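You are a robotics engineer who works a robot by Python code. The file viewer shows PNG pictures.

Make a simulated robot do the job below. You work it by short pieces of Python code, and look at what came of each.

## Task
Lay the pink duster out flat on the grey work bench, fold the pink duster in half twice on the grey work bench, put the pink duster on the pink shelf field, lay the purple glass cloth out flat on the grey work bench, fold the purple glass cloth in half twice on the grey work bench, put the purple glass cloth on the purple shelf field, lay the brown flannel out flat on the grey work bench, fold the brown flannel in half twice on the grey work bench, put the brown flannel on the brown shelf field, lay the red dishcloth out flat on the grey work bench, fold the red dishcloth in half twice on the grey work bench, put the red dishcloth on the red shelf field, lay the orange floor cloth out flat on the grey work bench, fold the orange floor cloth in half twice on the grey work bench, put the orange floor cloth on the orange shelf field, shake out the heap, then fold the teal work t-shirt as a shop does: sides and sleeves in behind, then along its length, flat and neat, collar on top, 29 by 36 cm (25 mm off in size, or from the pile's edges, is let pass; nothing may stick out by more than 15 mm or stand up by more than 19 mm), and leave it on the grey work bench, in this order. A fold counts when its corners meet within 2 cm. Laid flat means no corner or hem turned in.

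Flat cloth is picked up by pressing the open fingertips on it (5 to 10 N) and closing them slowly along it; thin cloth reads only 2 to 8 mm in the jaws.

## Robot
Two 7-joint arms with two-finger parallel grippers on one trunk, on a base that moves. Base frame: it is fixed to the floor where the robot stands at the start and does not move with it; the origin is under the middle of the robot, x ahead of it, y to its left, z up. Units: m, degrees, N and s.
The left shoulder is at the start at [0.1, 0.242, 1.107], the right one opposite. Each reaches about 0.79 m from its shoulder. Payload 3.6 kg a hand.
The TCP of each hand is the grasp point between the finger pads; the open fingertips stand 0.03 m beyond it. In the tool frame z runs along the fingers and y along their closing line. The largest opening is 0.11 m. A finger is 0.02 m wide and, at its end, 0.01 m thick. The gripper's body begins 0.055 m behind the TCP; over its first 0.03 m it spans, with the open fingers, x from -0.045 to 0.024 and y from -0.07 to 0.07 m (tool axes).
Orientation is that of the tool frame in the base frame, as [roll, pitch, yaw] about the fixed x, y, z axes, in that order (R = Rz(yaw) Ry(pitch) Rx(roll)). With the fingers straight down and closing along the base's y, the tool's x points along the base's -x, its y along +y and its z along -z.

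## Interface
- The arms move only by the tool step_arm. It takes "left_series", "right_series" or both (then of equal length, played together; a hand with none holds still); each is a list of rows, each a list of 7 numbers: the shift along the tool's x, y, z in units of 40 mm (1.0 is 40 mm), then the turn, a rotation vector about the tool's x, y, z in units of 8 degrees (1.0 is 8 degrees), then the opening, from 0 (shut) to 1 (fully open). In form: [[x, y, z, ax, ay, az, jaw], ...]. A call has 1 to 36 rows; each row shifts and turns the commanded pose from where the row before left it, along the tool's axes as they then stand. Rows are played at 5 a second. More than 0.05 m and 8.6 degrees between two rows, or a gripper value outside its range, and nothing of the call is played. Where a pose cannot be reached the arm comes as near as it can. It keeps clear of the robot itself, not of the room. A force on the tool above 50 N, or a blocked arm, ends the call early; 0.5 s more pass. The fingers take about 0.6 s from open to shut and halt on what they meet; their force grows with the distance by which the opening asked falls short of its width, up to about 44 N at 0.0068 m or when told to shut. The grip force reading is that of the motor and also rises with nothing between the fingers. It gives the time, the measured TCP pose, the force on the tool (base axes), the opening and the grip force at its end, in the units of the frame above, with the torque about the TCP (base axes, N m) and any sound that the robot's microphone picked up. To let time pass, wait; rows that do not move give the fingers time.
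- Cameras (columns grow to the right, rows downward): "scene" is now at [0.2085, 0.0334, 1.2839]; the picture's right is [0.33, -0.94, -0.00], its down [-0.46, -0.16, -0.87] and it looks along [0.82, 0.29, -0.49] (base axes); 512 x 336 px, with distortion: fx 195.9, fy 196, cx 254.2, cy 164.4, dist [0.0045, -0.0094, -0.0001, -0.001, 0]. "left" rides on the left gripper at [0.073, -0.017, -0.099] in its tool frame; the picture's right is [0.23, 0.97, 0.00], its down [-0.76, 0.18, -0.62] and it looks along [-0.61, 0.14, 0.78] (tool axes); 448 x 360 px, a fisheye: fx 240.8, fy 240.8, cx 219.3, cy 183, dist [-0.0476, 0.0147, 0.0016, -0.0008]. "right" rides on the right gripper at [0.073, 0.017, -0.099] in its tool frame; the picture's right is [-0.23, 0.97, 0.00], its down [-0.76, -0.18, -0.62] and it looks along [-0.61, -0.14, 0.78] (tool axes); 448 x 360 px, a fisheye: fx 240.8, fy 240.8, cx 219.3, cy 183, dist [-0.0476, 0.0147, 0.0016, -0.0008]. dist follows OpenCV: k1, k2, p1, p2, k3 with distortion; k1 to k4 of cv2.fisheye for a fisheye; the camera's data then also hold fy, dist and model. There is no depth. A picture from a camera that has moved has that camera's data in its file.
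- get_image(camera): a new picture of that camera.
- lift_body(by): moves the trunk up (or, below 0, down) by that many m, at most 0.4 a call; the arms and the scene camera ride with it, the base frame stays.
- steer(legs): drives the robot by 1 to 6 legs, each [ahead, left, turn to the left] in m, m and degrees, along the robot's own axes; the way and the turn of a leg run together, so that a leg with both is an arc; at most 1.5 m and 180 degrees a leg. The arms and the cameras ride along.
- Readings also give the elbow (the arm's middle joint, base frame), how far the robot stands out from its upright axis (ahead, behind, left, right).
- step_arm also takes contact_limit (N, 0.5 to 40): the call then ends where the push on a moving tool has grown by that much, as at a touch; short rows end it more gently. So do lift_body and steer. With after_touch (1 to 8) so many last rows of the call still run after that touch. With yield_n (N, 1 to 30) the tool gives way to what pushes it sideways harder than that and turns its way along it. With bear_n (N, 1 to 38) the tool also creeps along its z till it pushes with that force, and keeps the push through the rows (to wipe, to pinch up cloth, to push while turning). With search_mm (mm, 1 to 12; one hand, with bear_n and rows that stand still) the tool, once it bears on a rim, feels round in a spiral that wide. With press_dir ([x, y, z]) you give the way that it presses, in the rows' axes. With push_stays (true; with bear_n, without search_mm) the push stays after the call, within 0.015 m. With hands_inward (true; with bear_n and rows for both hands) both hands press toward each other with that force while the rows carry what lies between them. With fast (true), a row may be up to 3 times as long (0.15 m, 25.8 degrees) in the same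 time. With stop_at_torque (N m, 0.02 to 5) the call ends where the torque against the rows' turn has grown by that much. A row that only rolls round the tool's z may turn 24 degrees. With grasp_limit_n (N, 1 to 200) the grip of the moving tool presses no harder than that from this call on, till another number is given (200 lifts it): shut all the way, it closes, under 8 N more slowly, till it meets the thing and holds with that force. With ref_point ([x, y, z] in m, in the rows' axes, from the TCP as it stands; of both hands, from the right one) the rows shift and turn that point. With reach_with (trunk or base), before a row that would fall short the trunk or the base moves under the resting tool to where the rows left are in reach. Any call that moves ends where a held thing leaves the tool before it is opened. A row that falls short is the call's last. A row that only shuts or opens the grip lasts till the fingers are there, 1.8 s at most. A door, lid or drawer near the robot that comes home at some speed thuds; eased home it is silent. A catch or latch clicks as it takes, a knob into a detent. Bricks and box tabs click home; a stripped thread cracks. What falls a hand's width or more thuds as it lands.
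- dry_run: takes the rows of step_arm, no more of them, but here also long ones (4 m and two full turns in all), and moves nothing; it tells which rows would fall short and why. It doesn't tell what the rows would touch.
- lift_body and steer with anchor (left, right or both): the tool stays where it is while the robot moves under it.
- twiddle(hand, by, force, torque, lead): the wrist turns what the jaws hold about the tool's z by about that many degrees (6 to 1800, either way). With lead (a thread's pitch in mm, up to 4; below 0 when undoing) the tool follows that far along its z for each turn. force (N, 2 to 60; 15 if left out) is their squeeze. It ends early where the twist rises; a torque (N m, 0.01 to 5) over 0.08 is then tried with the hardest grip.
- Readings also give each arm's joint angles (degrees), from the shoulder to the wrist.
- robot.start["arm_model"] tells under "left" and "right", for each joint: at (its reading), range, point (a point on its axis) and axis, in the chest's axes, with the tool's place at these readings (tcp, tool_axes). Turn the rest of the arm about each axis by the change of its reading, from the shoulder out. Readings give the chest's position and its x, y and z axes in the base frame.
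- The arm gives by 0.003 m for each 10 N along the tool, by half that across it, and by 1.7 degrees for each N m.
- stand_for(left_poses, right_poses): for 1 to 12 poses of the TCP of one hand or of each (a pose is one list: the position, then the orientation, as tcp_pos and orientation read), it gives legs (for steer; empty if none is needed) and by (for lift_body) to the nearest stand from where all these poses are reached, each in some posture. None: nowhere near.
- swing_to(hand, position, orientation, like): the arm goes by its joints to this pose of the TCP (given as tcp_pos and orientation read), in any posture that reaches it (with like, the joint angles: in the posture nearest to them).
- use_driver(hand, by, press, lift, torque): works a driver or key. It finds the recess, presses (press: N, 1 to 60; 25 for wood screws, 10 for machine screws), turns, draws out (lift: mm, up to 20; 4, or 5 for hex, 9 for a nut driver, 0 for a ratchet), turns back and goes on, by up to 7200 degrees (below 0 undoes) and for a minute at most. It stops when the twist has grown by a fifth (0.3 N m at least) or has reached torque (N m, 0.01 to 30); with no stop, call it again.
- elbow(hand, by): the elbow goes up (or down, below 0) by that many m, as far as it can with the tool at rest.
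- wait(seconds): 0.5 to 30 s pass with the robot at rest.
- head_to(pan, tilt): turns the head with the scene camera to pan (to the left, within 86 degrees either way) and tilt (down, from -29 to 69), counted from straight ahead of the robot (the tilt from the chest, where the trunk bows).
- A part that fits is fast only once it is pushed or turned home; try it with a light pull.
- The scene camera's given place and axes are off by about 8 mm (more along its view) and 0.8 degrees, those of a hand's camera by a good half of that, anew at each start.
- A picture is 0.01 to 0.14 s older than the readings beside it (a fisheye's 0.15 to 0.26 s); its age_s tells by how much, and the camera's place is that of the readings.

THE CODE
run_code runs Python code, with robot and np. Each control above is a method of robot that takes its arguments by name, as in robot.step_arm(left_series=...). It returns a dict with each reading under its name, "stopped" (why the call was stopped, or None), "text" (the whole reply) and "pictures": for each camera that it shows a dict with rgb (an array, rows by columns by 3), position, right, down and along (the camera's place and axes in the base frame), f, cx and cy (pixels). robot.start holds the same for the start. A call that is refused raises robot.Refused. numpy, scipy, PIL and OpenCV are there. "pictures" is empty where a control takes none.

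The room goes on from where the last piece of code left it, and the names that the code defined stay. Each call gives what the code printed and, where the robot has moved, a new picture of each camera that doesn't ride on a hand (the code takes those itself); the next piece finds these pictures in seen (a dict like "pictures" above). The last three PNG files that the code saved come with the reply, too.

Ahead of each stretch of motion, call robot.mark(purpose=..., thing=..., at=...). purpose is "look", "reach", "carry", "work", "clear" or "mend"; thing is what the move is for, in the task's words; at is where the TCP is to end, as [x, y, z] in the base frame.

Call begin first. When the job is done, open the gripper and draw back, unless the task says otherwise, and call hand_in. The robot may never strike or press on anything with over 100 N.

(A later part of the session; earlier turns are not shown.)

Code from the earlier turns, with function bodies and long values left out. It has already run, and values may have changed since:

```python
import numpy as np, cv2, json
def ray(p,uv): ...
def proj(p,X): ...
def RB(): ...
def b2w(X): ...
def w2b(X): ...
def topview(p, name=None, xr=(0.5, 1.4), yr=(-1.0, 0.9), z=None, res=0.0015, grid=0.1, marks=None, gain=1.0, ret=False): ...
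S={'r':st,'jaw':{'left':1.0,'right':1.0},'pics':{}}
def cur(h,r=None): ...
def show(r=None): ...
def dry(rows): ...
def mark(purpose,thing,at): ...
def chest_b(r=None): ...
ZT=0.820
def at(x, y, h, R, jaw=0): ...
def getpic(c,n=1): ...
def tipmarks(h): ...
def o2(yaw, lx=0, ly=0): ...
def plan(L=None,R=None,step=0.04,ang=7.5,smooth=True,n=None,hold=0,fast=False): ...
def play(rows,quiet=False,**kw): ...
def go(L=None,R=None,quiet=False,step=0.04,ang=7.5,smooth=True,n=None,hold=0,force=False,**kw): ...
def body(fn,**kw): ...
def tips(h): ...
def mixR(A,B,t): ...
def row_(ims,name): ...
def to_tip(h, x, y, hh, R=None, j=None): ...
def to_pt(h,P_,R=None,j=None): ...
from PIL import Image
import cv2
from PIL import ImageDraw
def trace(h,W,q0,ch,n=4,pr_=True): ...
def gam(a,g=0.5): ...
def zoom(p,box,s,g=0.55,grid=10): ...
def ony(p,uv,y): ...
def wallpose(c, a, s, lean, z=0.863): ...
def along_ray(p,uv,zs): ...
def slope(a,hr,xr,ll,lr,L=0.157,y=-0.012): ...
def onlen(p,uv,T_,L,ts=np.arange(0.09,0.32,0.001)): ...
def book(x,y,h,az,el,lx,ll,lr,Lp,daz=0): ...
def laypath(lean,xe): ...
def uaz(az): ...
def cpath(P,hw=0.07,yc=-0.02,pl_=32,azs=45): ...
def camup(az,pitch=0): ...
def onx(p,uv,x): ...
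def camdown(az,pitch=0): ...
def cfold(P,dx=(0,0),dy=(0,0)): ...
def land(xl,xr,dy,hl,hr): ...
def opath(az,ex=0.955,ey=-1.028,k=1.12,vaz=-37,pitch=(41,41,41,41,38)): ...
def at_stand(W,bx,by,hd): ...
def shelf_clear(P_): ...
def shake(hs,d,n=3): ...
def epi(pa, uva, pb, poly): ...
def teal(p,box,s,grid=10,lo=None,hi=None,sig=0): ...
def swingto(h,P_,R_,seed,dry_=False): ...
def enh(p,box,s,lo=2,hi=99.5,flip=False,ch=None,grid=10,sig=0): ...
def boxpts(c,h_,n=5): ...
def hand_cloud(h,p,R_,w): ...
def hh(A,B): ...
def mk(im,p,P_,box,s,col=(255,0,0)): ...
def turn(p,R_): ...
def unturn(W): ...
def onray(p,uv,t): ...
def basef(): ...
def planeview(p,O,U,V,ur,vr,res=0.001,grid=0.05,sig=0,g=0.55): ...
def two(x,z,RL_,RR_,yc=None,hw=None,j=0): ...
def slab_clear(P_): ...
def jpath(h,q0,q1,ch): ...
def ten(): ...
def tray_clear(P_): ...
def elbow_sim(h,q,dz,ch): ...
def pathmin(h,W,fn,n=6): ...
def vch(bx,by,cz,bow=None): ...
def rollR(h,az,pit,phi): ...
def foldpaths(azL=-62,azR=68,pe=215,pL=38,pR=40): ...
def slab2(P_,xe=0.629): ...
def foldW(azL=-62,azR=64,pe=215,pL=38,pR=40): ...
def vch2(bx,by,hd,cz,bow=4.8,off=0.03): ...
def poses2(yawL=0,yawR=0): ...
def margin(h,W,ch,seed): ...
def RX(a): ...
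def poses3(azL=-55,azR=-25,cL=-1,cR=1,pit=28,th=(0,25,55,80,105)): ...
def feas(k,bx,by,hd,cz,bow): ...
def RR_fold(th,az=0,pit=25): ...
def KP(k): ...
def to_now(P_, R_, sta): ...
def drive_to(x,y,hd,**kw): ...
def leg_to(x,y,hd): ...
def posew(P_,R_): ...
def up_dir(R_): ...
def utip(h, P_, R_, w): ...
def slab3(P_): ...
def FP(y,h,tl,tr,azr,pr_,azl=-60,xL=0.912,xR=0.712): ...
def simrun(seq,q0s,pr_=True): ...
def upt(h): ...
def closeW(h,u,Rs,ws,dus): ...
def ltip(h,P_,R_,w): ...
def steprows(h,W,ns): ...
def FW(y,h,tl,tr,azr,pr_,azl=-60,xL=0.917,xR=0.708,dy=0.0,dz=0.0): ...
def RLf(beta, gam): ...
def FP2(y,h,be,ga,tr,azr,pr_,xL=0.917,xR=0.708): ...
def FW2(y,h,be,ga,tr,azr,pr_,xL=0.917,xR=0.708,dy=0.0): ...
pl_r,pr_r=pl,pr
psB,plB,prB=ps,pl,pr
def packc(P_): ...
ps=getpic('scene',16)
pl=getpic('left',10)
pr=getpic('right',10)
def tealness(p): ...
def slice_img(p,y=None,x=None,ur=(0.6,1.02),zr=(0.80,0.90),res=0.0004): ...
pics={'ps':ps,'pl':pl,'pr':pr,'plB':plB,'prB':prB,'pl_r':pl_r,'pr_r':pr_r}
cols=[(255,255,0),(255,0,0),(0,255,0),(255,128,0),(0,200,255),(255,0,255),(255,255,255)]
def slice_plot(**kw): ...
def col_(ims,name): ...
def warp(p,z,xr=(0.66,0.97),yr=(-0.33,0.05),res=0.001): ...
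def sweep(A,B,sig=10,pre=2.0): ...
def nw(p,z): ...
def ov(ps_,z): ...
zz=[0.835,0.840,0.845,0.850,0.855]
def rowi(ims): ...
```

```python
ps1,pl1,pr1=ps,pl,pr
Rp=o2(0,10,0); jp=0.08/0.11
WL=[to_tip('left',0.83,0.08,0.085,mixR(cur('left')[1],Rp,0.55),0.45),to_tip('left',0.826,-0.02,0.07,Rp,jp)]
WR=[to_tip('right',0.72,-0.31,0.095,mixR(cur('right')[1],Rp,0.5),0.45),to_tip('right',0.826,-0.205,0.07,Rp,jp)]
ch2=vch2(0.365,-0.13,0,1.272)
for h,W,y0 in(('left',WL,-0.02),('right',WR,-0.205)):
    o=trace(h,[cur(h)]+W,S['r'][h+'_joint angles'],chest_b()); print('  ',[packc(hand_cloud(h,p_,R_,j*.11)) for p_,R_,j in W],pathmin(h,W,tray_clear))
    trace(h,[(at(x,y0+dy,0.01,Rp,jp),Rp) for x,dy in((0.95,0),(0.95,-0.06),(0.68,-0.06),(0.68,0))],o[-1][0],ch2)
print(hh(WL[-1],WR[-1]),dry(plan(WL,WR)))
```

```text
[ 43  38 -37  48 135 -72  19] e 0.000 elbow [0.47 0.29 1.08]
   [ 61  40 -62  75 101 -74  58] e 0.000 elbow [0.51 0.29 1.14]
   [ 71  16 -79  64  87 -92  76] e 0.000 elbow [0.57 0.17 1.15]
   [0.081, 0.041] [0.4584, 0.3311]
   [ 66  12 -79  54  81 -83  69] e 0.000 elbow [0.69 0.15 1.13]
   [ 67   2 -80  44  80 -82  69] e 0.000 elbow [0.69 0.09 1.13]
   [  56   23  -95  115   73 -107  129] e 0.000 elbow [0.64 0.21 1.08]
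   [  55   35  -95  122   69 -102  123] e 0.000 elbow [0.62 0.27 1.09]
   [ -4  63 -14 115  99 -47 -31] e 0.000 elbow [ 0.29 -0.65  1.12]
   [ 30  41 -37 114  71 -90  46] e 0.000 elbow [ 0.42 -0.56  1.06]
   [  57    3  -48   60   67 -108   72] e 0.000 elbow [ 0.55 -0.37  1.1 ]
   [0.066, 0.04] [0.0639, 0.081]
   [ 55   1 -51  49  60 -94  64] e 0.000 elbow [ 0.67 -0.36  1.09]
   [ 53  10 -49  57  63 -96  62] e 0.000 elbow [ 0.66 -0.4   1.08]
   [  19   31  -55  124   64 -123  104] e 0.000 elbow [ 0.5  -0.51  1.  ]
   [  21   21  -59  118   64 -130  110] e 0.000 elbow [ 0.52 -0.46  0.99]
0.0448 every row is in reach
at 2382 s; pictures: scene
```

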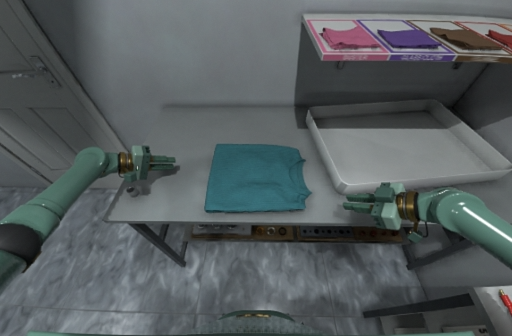

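```python
mark('work','teal work t-shirt',at(0.952,-0.02,0.01,Rp,jp))
r=go(L=WL,R=WR,quiet=True)
r=body('steer',legs=[leg_to(0.365,-0.13,0)]); r=body('head_to',pan=0,tilt=52); print(tips('left'),tips('right'))
def lowh(h): return round(float(tipmarks(h)[:,2].min()-ZT),4)
def pat(xL,yL,xR,yR,N=8,h0=0.016,nb=5,up=0.048):
    WL=[to_tip('left',xL,yL,up-0.006,Rp,jp),to_tip('left',xL,yL,h0,Rp,jp)]; WR=[to_tip('right',xR,yR,up-0.006,Rp,jp),to_tip('right',xR,yR,h0,Rp,jp)]
    go(L=WL,R=WR,step=0.02,quiet=True)
    r=play({h:[[0,0,0,0,0,0,jp]]*nb for h in('left','right')},bear_n=N,quiet=True)
    print('pat',[(tips(h)[:2].round(3).tolist(),lowh(h),round(float(w2b(r[h+'_force'])[2]),1)) for h in('left','right')],r['stopped'])
def unpat(up=0.048):
    W={h:[to_tip(h,*tips(h)[:2],up,Rp,jp)] for h in('left','right')}
    go(L=W['left'],R=W['right'],step=0.02,quiet=True)
plp0=getpic('left',6); prp0=getpic('right',6)
pat(0.951,-0.022,0.949,-0.205)
pl=getpic('left',6); pr=getpic('right',6)
unpat()
plp1=getpic('left',6); prp1=getpic('right',6)
col_([row_([zoom(a,(60,0,400,220),2.2,0.5,grid=50),zoom(b,(60,0,400,220),2.2,0.5,grid=50)],'t.png') or Image.open('t.png').copy() for a,b in((pl,pr),(plp1,prp1))],'c.png')
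```

```text
[ 0.94961688 -0.01784371  0.89116495] [ 0.95260145 -0.20273519  0.89225581]
pat [([0.953, -0.024], 0.0096, 4.0), ([0.951, -0.204], 0.0076, 5.3)] None
at 2392 s; pictures: scene, t.png, c.png
```

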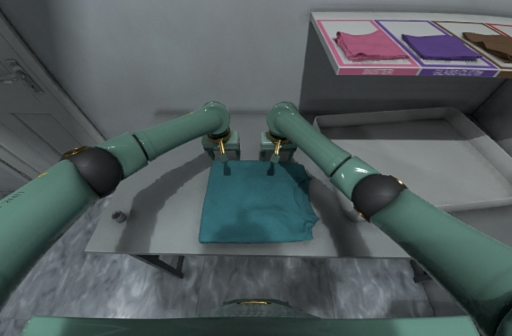

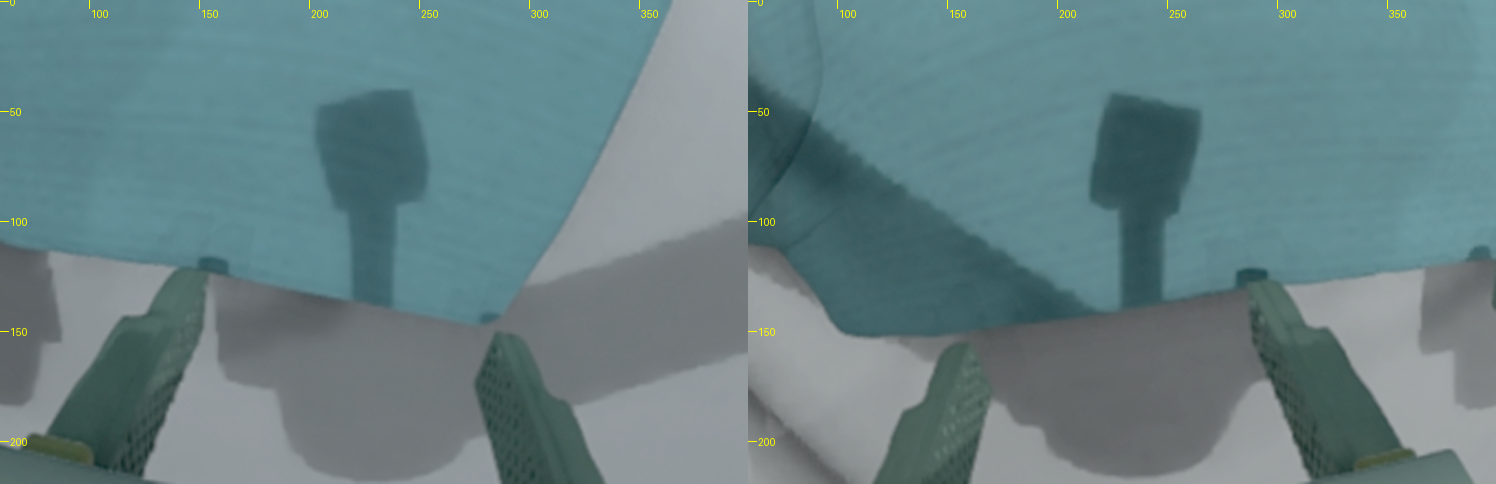

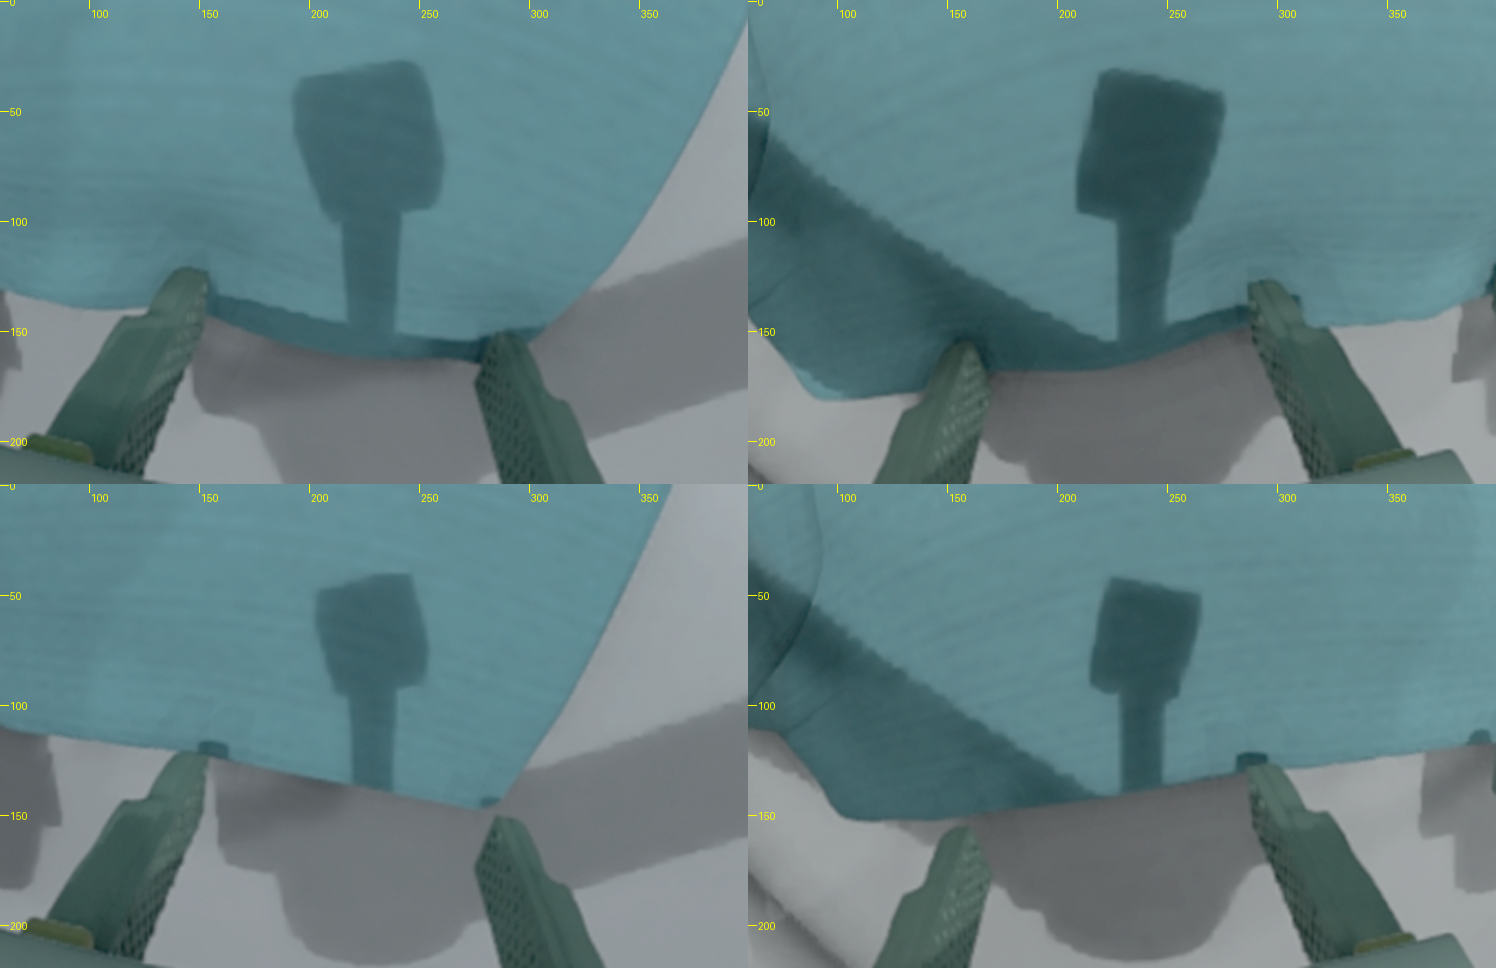

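```python
ims=[]
for a,b in((plp0,prp0),(plp1,prp1)):
    ims.append(rowi([zoom(a,(130,85,190,140),6,0.5,grid=10),zoom(a,(250,110,310,165),6,0.5,grid=10),zoom(b,(140,110,200,165),6,0.5,grid=10),zoom(b,(255,85,315,140),6,0.5,grid=10)]))
col_(ims,'a.png')
ps=getpic('scene',12)
pics={'ps':ps1,'plp0':plp0,'prp0':prp0,'plp1':plp1,'prp1':prp1,'pr':pr1,'now':ps}
col_([slice_plot(y=y,ur=(0.90,1.0),zr=(0.82,0.875),res=0.0002) for y in(0.02,-0.065,-0.16)],'b.png')
print(w2b(plp1['position']),w2b(plp0['position']),lowh('left'),lowh('right'))
```

```text
[ 0.86186679 -0.03898502  0.9796457 ] [ 0.8574655  -0.03458723  1.00074153] 0.0468 0.0457
at 2392 s; pictures: a.png, b.png
```

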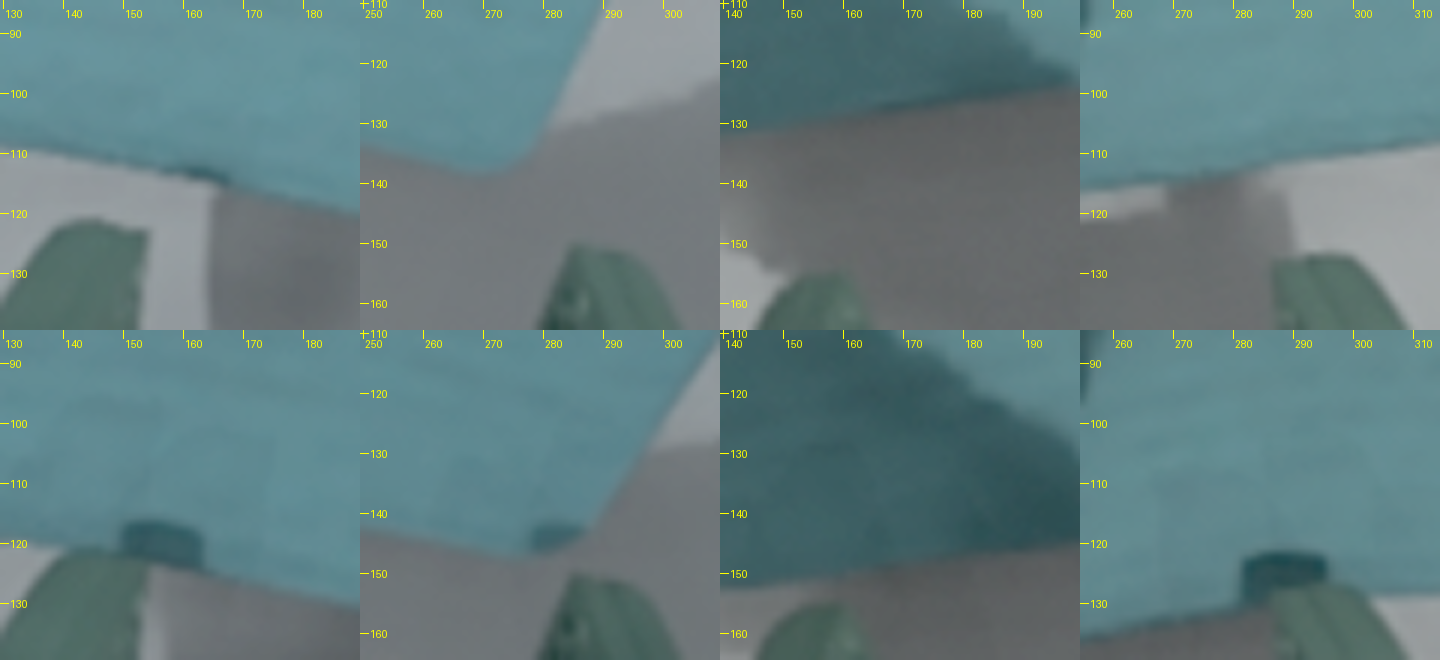

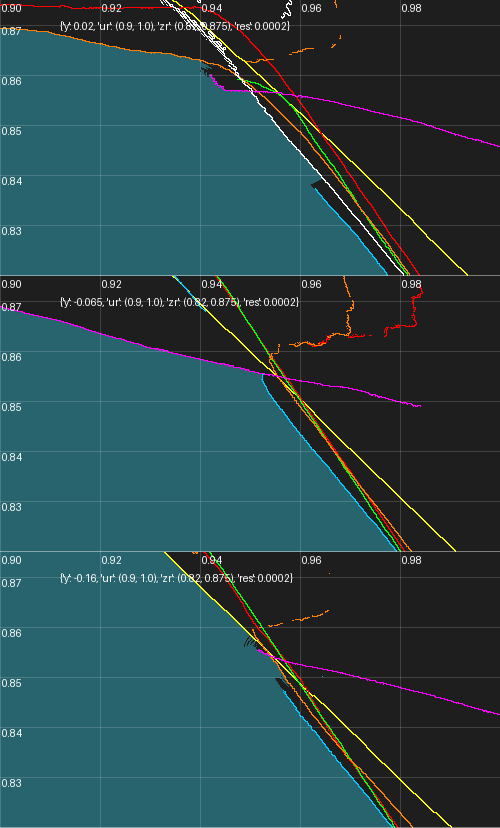

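```python
def bray(p,uv): return RB().T@ray(p,np.array([uv],float))[0]
def shadow_h(h,p,anti,ftip,sh):
    c0=w2b(p['position']); Ld=bray(p,anti); df=bray(p,ftip); ds=bray(p,sh)
    P_,R_=cur(h); zax=R_[:,2]; t=((P_+0.03*zax-c0)@zax)/(df@zax); F_=c0+t*df
    s=np.linalg.lstsq(np.stack([Ld,-ds],1),c0-F_,rcond=None)[0]
    return F_.round(4),(F_+s[0]*Ld).round(4)
for anti in((228,65),(228,55),(228,75)):
    print(anti,bray(plp1,anti).round(2),shadow_h('left',plp1,anti,(146,121),(156,116)),shadow_h('left',plp1,anti,(288,151),(282,141.5)),shadow_h('right',prp1,(anti[0]+12,anti[1]+3),(294,126.5),(288.5,121.5)))
```

```text
(228, 65) [ 0.33  0.07 -0.94] (array([ 0.945 , -0.0682,  0.8673]), array([ 0.9511, -0.0669,  0.8503])) (array([0.9457, 0.0197, 0.8674]), array([0.9519, 0.0211, 0.85  ])) (array([ 0.939 , -0.159 ,  0.8656]), array([ 0.9446, -0.1585,  0.8515]))
(228, 55) [ 0.3   0.07 -0.95] (array([ 0.945 , -0.0682,  0.8673]), array([ 0.9499, -0.0671,  0.8515])) (array([0.9457, 0.0197, 0.8674]), array([0.9508, 0.0208, 0.8511])) (array([ 0.939 , -0.159 ,  0.8656]), array([ 0.9434, -0.1585,  0.8529]))
(228, 75) [ 0.37  0.08 -0.92] (array([ 0.945 , -0.0682,  0.8673]), array([ 0.9523, -0.0666,  0.8492])) (array([0.9457, 0.0197, 0.8674]), array([0.9533, 0.0214, 0.8487])) (array([ 0.939 , -0.159 ,  0.8656]), array([ 0.9459, -0.1586,  0.8501]))
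at 2392 s; pictures: none, as the robot has not moved
```

```python
pat(0.955,-0.054,0.951,-0.234,N=9,h0=0.013,nb=5)
pl=getpic('left',4); pr=getpic('right',4)
unpat(0.044)
pat(0.955,-0.084,0.951,-0.264,N=9,h0=0.013,nb=5,up=0.046)
unpat(0.046)
plp2=getpic('left',6); prp2=getpic('right',6); ps=getpic('scene',12)
col_([rowi([zoom(a,(60,0,400,220),2.2,0.5,grid=20),zoom(b,(60,0,400,220),2.2,0.5,grid=20)]) for a,b in((pl,pr),(plp2,prp2))],'c.png')
pics={'ps':ps1,'plp0':plp0,'prp0':prp0,'plp2':plp2,'prp2':prp2,'pr':pr1,'now':ps}
col_([slice_plot(y=y,ur=(0.90,1.0),zr=(0.82,0.875),res=0.0002) for y in(0.0,-0.08,-0.16)],'b.png')
```

```text
pat [([0.956, -0.056], 0.0094, 6.6), ([0.952, -0.234], 0.0069, 7.1)] None
pat [([0.956, -0.084], 0.0077, 7.7), ([0.952, -0.264], 0.0074, 6.7)] None
at 2399 s; pictures: scene, c.png, b.png
```

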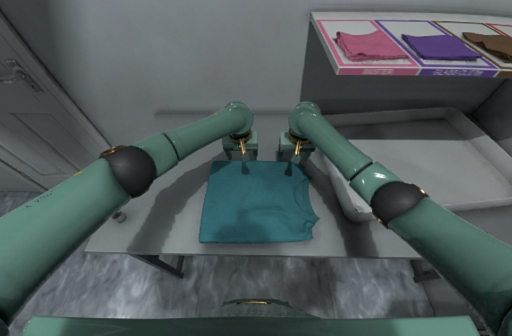

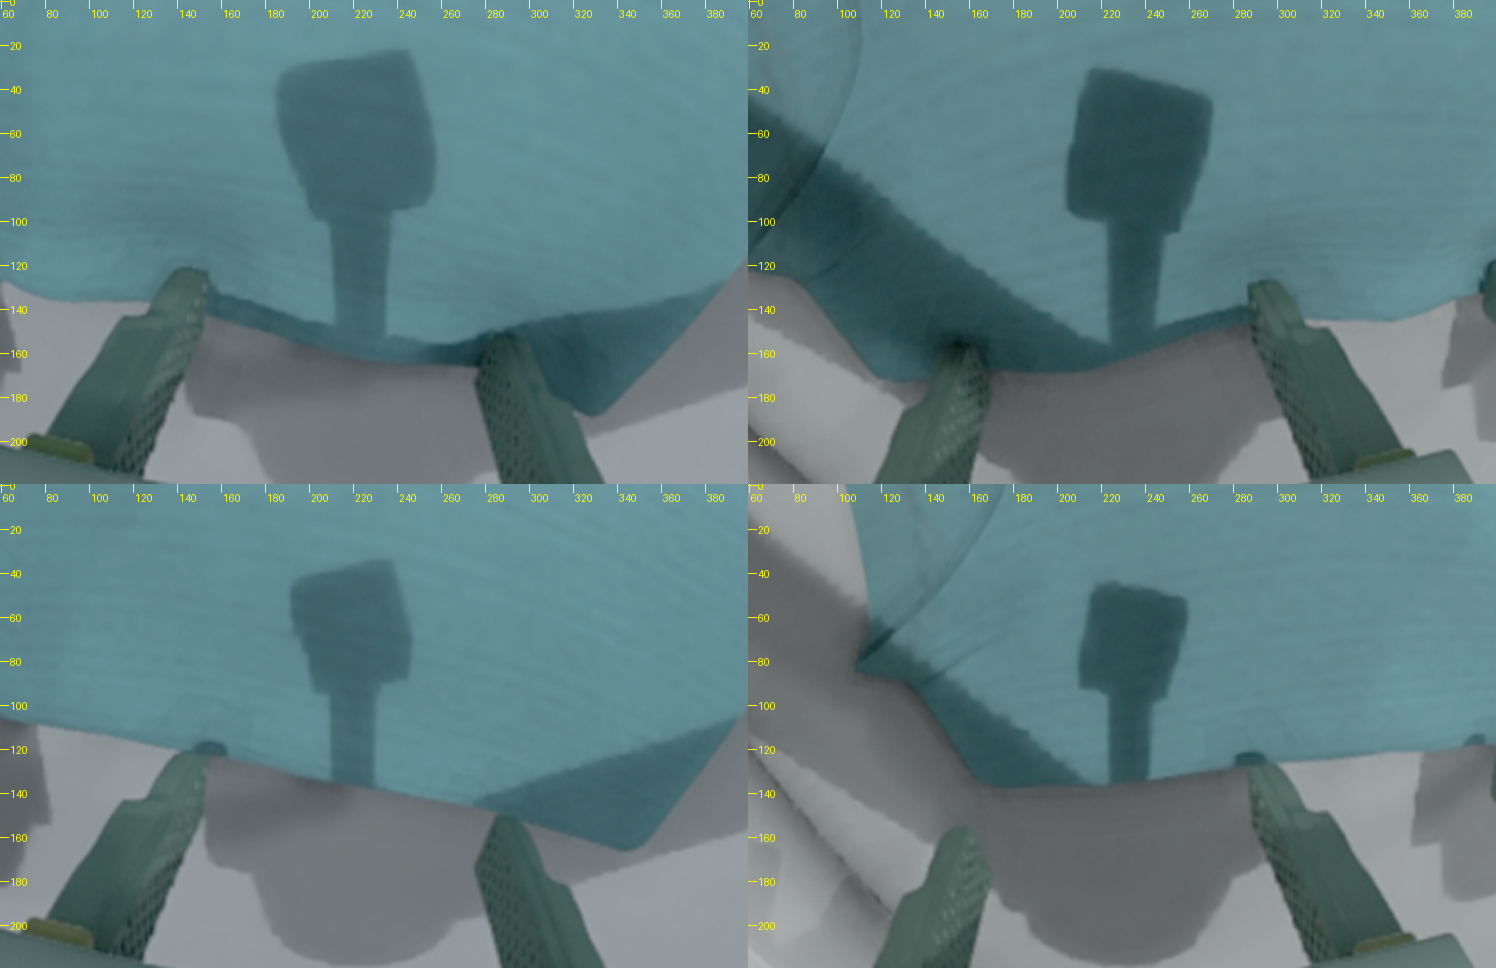

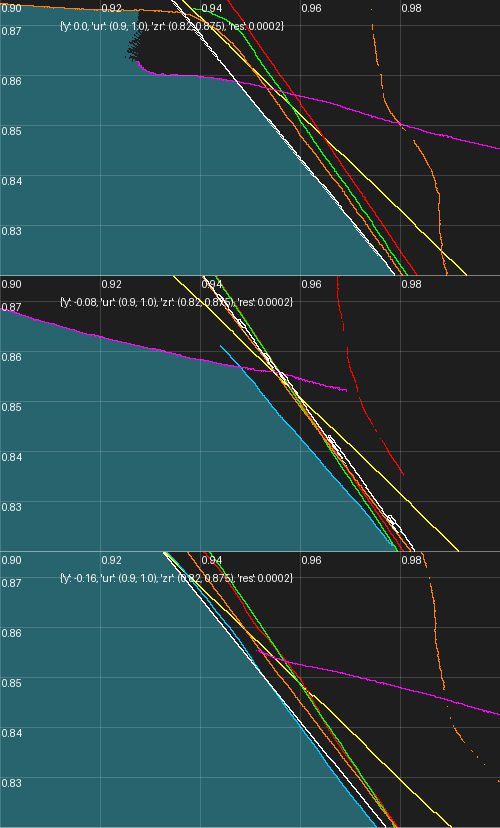

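```python
mark('work','teal work t-shirt',at(0.68,-0.025,0.01,Rp,jp))
WL=[to_tip('left',0.86,-0.065,0.062,Rp,jp),to_tip('left',0.72,-0.028,0.058,Rp,jp)]; WR=[to_tip('right',0.86,-0.258,0.062,Rp,jp),to_tip('right',0.72,-0.245,0.058,Rp,jp)]
r=go(L=WL,R=WR,step=0.03,hold=1)
pl=getpic('left',10); pr=getpic('right',10); ps=getpic('scene',10)
rowi([zoom(pl,(0,0,448,260),1.8,0.5,grid=50),zoom(pr,(0,0,448,260),1.8,0.5,grid=50)]).save('c.png')
rowi([topview(pr,None,xr=(0.64,0.82),yr=(-0.36,-0.14),res=0.0003,grid=0.02,gain=1.5,z=ZT+0.012),enh(pr,(40,0,280,200),3,sig=6,grid=20)]).save('a.png')
topview(ps,'b.png',xr=(0.58,1.05),yr=(-0.45,0.2),res=0.0006,grid=0.05,gain=1.4,z=ZT+0.025)
```

```text
t 2401.8 stopped: None
  left [ 0.7141 -0.0316  0.9102] [ 0.1 10.   0.3] F [ 0.7 -0.7  0. ] w 0.0803 g 0.1 q [59, 32, -88, 120, 81, -110, 123]
  right [ 0.7154 -0.2402  0.9095] [-0.2 10.  -0.5] F [-0.4 -0.   0.5] w 0.0799 g 0.1 q [26, 24, -50, 122, 79, -140, 113]
  base [ 0.366 -0.132] 0.2 chest [ 0.395 -0.127  1.273] bow 4.7 trunk [-0.386, 0.377]
at 2402 s; pictures: scene, c.png, a.png, b.png
```

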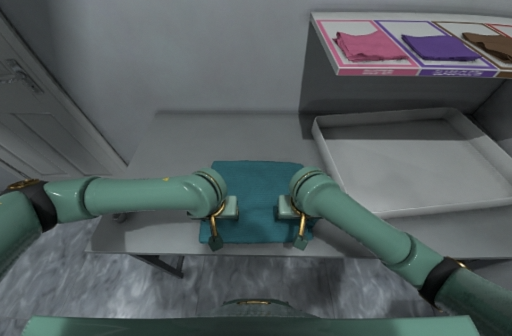

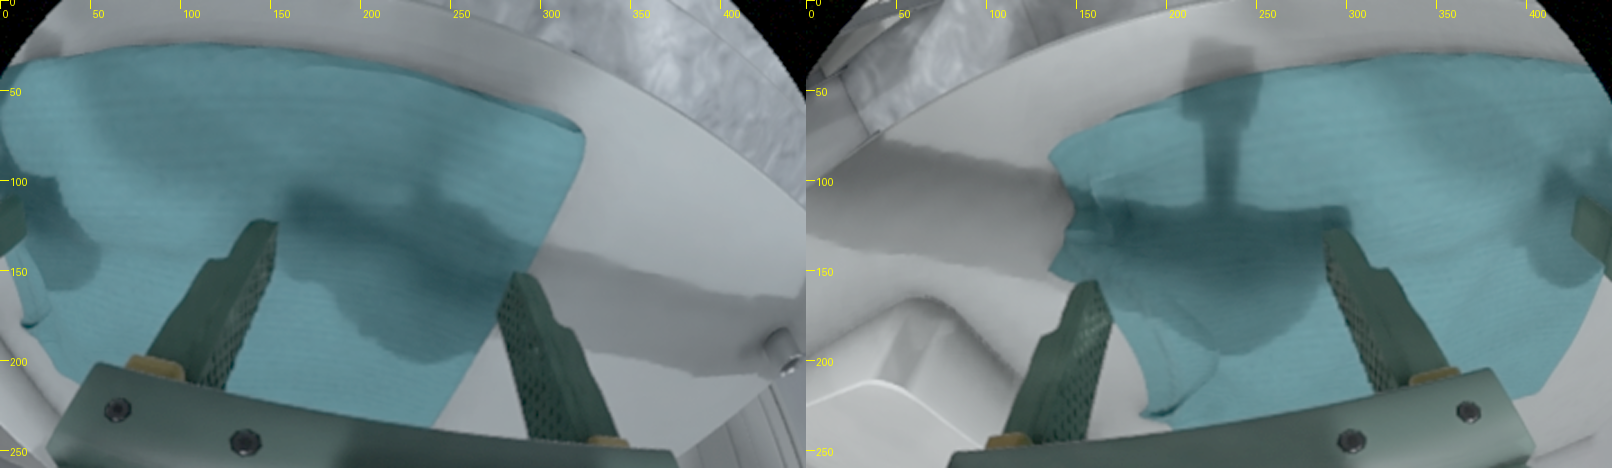

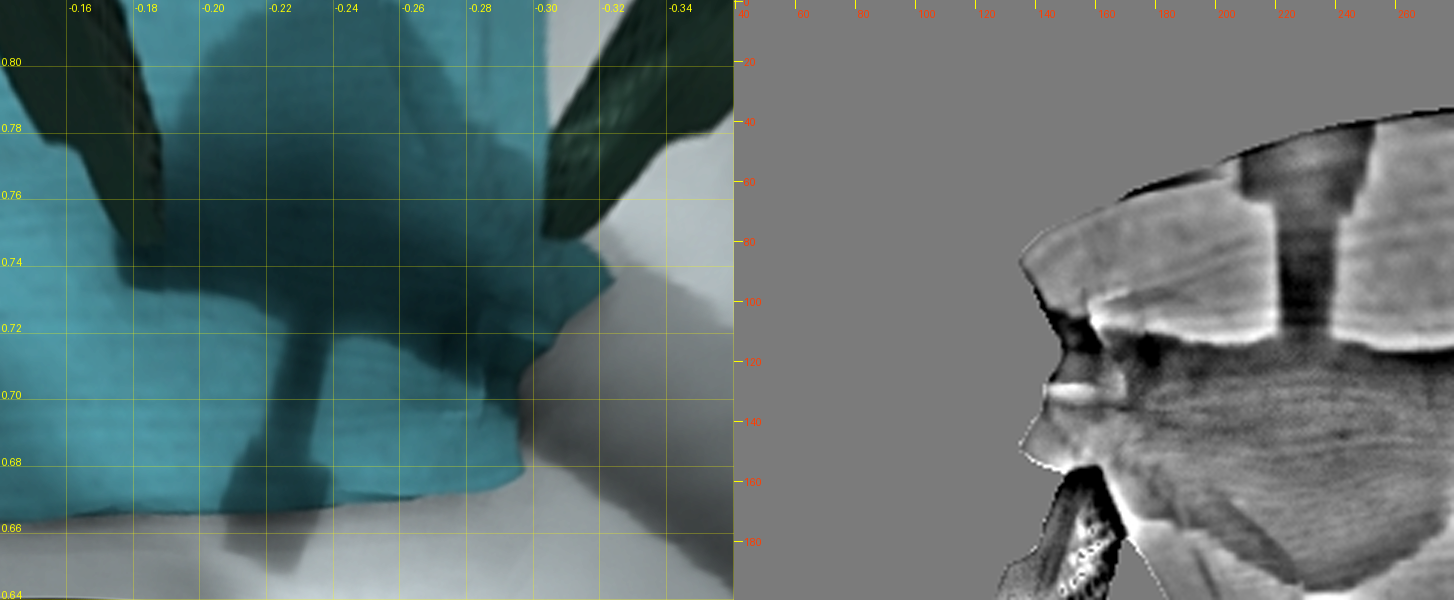

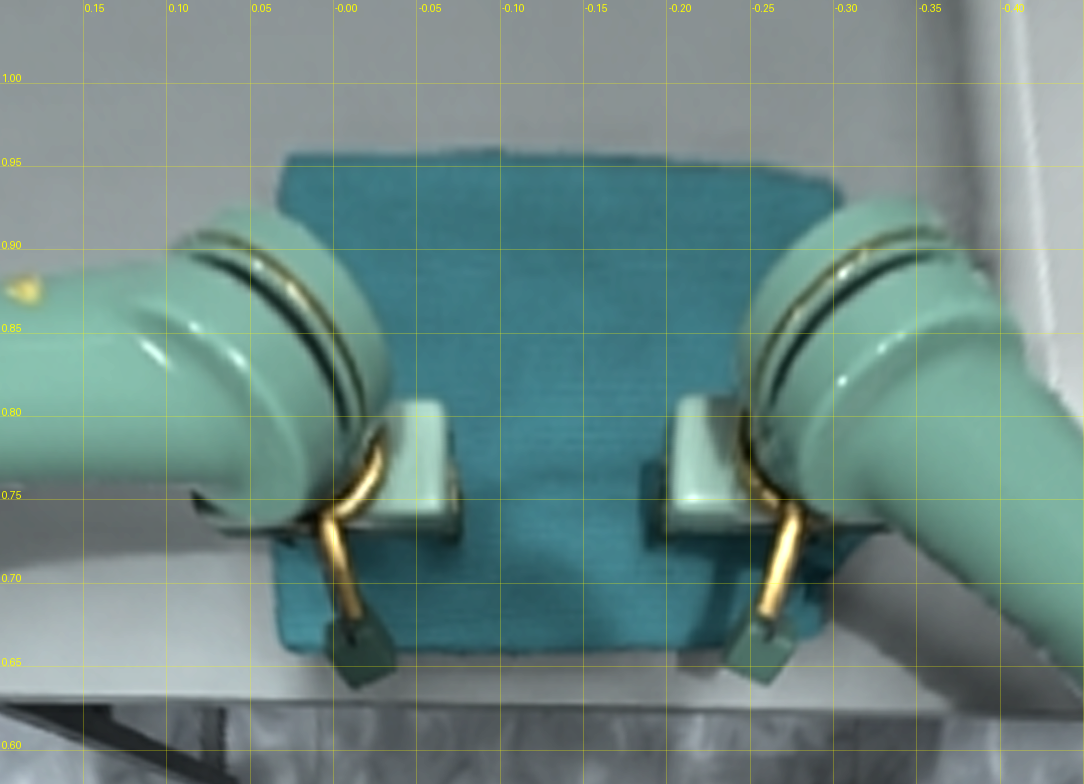

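```python
pat(0.680,-0.024,0.700,-0.243,N=8,h0=0.013,nb=5,up=0.05)
mark('clear','teal work t-shirt',[0.66,0.2,1.0])
unpat(0.06)
RLe=o2(-15,30,-20); RRe=o2(15,30,20)
WL=[to_pt('left',(0.74,0.20,0.95),RLe,0.9)]; WR=[to_pt('right',(0.68,-0.42,0.99),RRe,0.9)]
for h,W in(('left',WL),('right',WR)): trace(h,[cur(h)]+W,S['r'][h+'_joint angles'],chest_b()); print(pathmin(h,W,packc),pathmin(h,W,tray_clear))
print(dry(plan(WL,WR)))
pl=getpic('left',10); pr=getpic('right',10)
rowi([zoom(pl,(0,0,448,260),1.8,0.5,grid=50),zoom(pr,(0,0,448,260),1.8,0.5,grid=50)]).save('c.png')
```

```text
pat [([0.68, -0.022], 0.0071, 5.1), ([0.7, -0.242], 0.0093, 4.1)] None
   [  57   34  -90  127   80 -113  129] e 0.000 elbow [0.63 0.26 1.11]
   [ 51  92 -80 131  65 -33  45] e 0.000 elbow [0.43 0.43 1.27]
[0.03] [0.3449]
   [  24   25  -51  125   79 -141  114] e 0.000 elbow [ 0.53 -0.48  1.  ]
   [-34  55  26 142  88 -76  34] e 0.027 elbow [ 0.33 -0.63  1.13]
[0.03] [0.067]
right hand would fall short: row 4, 5, 6, 7 (row 4: joint 4 at its end (1 is at the shoulder); short by 0.027 m and 4.0 degrees; the last pose is in reach with the trunk moved by 0.05 m; with reach_with the robot looks for a place from which the rows are in reach)
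at 2406 s; pictures: scene, c.png
```

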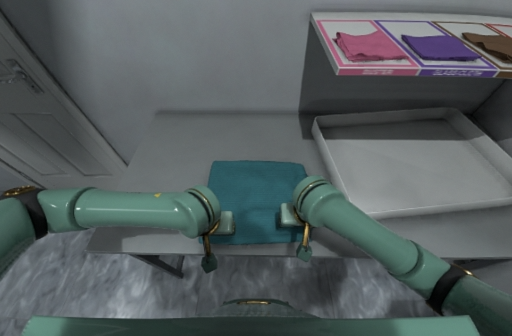

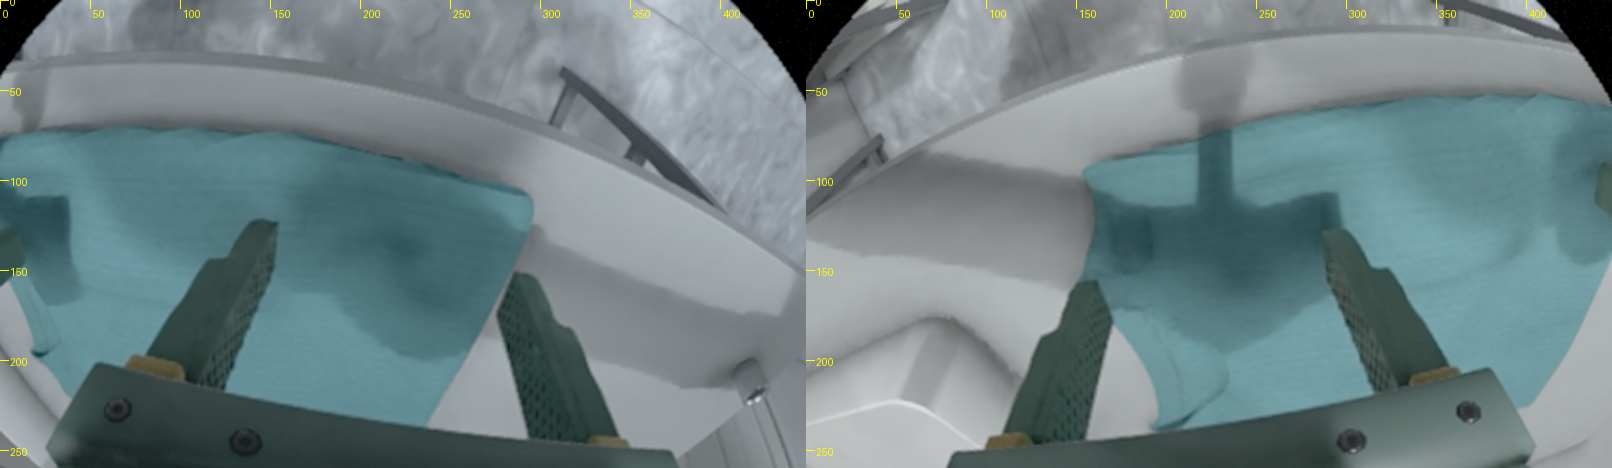

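```python
mark('clear','teal work t-shirt',[0.48,-0.03,0.91])
r=body('steer',legs=[[-0.2,0,0]]); r=body('head_to',pan=0,tilt=42); show(r)
ps=getpic('scene',16); pl=getpic('left',10); pr=getpic('right',10)
rowi([zoom(pl,(0,0,448,300),1.8,0.5,grid=50),zoom(pr,(0,0,448,300),1.8,0.5,grid=50)]).save('c.png')
topview(ps,'b.png',xr=(0.58,1.05),yr=(-0.45,0.2),res=0.0006,grid=0.05,gain=1.4,z=ZT+0.022)
Image.fromarray(gam(ps['rgb'].astype(float),0.7)).resize((1536,1008),Image.BICUBIC).save('a.png')
```

```text
t 2408.6 stopped: None
  left [ 0.4725 -0.0233  0.9092] [0.3 9.6 0.2] F [-0.  -0.4  0.1] w 0.0803 g 0.0 q [57, 34, -90, 127, 80, -113, 130]
  right [ 0.4948 -0.2438  0.9088] [ 0.5 10.1 -0.4] F [-0.8  0.1  0.8] w 0.0798 g 0.1 q [24, 25, -51, 125, 79, -141, 115]
  base [ 0.164 -0.13 ] 0.2 chest [ 0.194 -0.129  1.273] bow 4.7 trunk [-0.387, 0.376]
at 2409 s; pictures: scene, c.png, b.png, a.png
```

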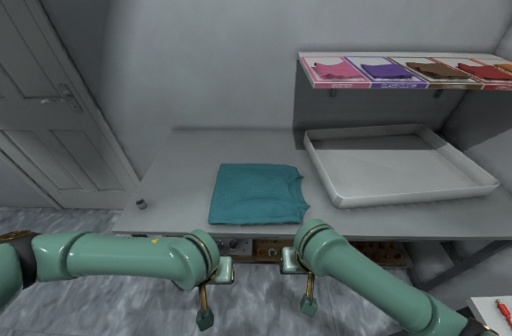

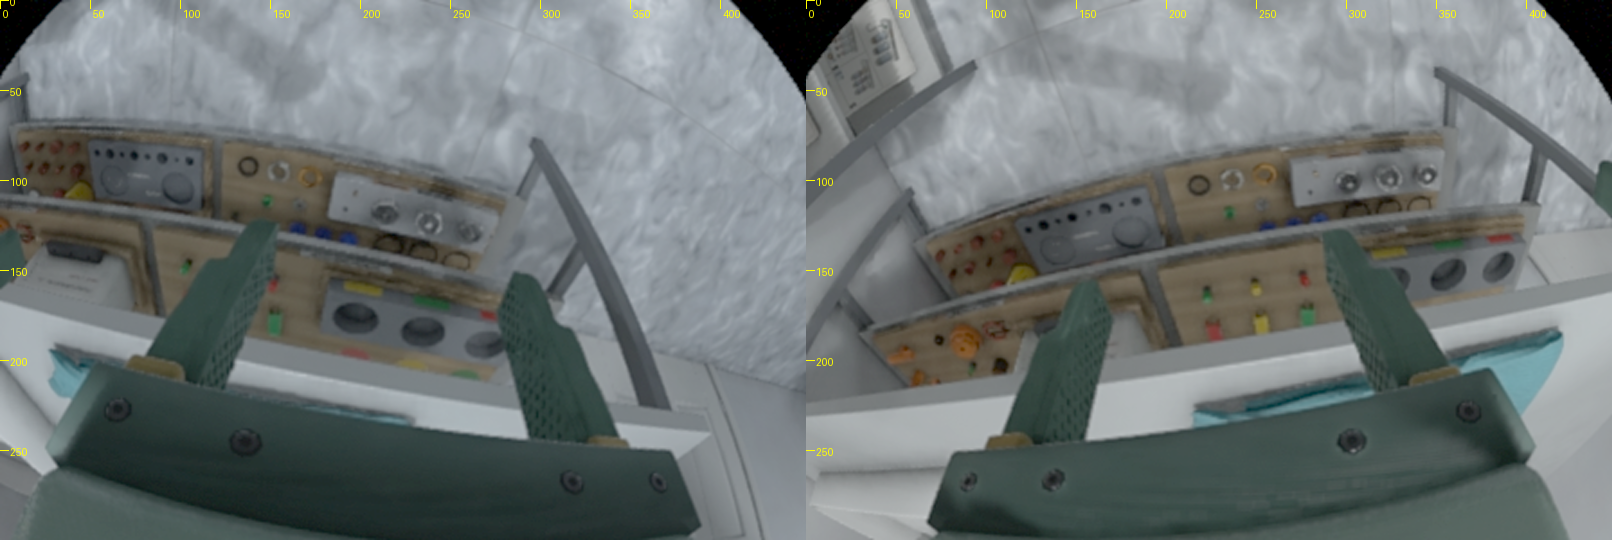

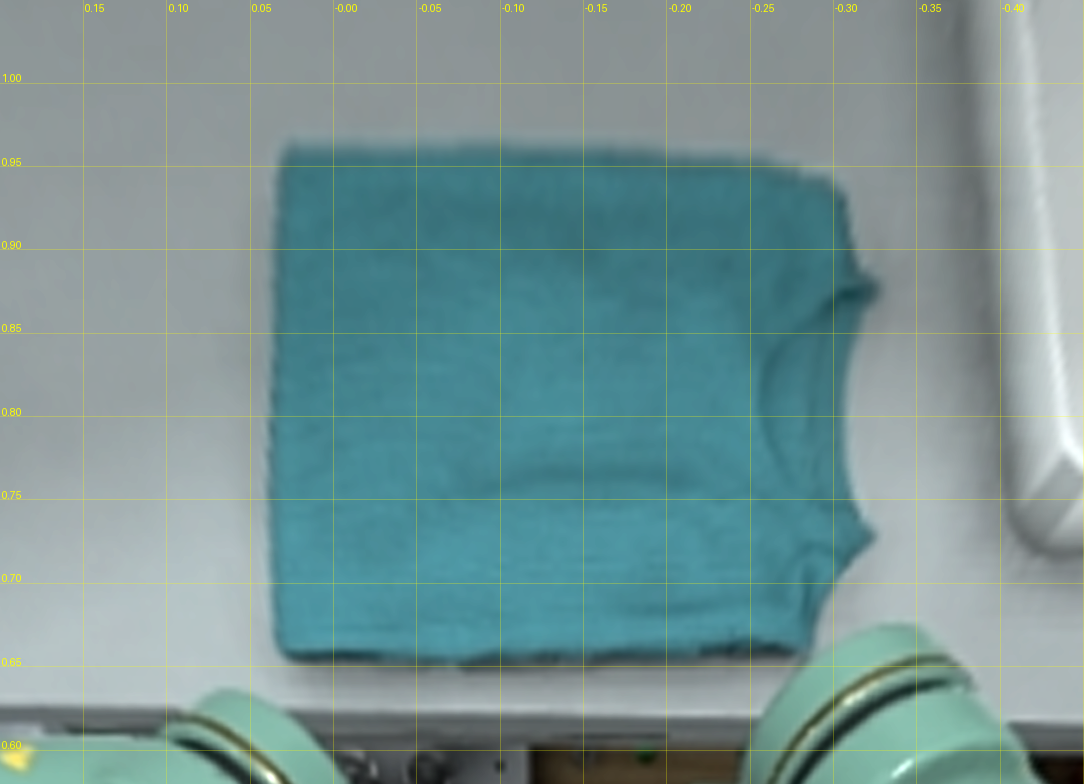

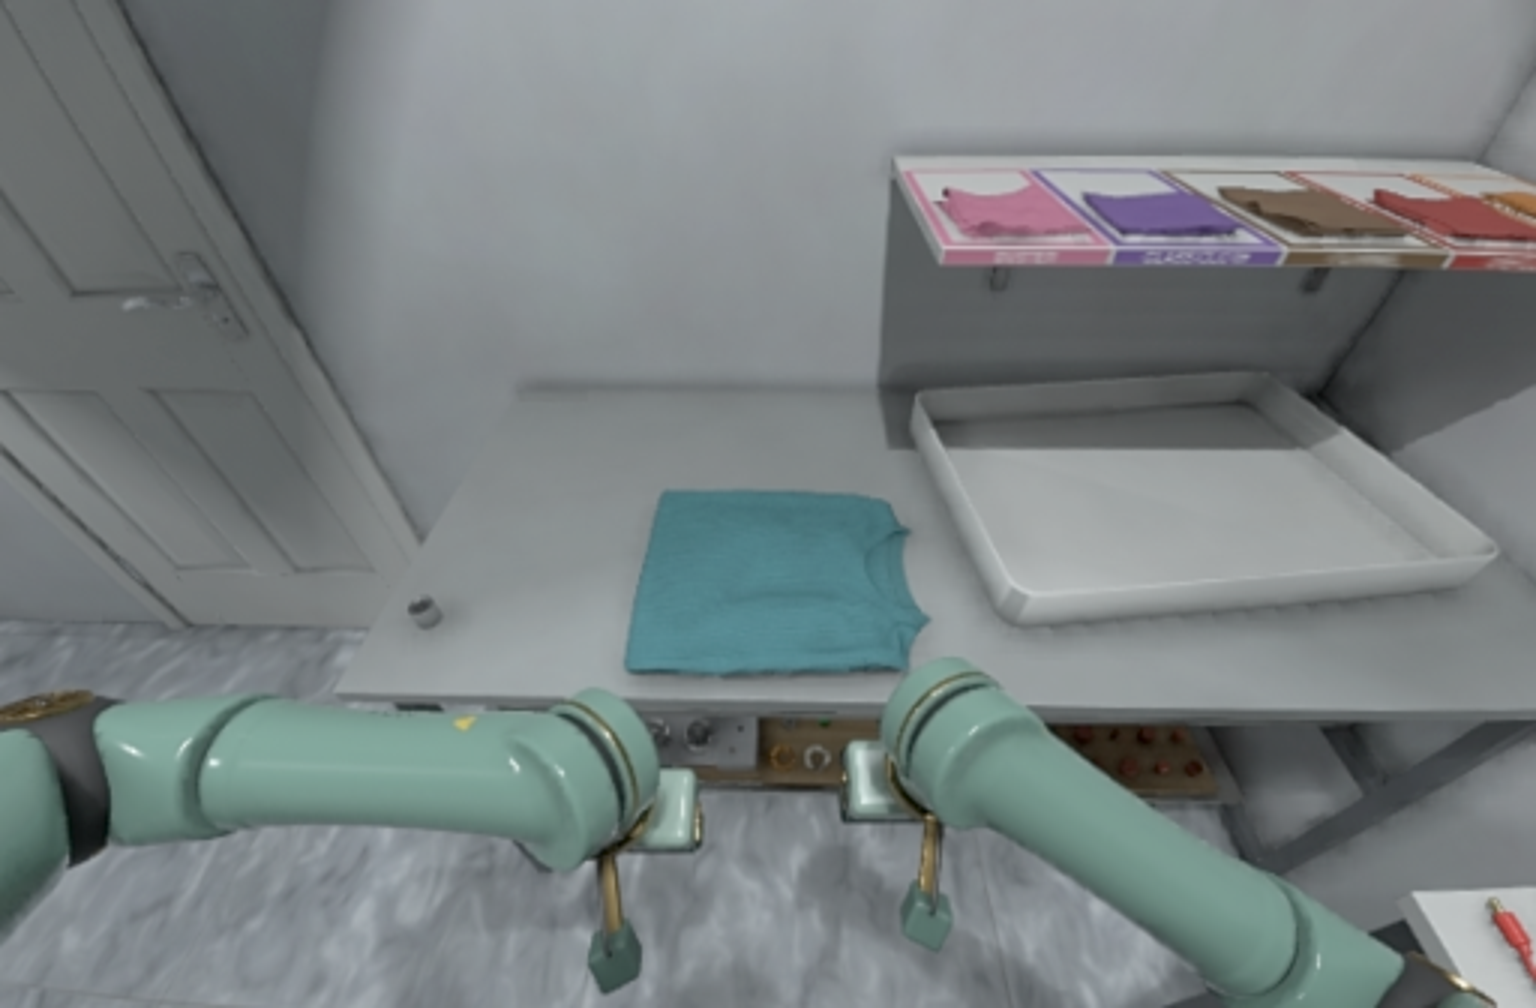

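```python
psF=ps
pics={'ps':psF,'pl':pl,'pr':pr,'plp2':plp2,'prp2':prp2}
col_([slice_plot(y=y,ur=(0.62,1.0),zr=(0.815,0.87)) for y in(0.015,-0.03,-0.10,-0.18,-0.25)],'b.png')
t=tealness(psF); 
o,xs,ys=topview(psF,xr=(0.6,1.02),yr=(-0.38,0.1),z=ZT+0.015,res=0.001,ret=True); m=tealness({'rgb':o})>0.27; m&=(o[...,2].astype(float)>0.97*o[...,1])
for x in(0.68,0.735,0.81,0.88,0.935):
    j=np.where(m[np.argmin(abs(xs-x))])[0]; print(x,'length',round(ys[j[0]]-ys[j[-1]],3))
r=body('head_to',pan=-32,tilt=28)
ps=getpic('scene',12)
Image.fromarray(gam(ps['rgb'].astype(float),0.7)).resize((1536,1008),Image.BICUBIC).save('a.png')
topview(ps,'c.png',xr=(0.85,1.3),yr=(-1.7,-0.35),z=1.205,res=0.001,grid=0,gain=1.4)
```

```text
0.68 length 0.327
0.735 length 0.364
0.81 length 0.346
0.88 length 0.363
0.935 length 0.344
at 2410 s; pictures: scene, b.png, a.png, c.png
```

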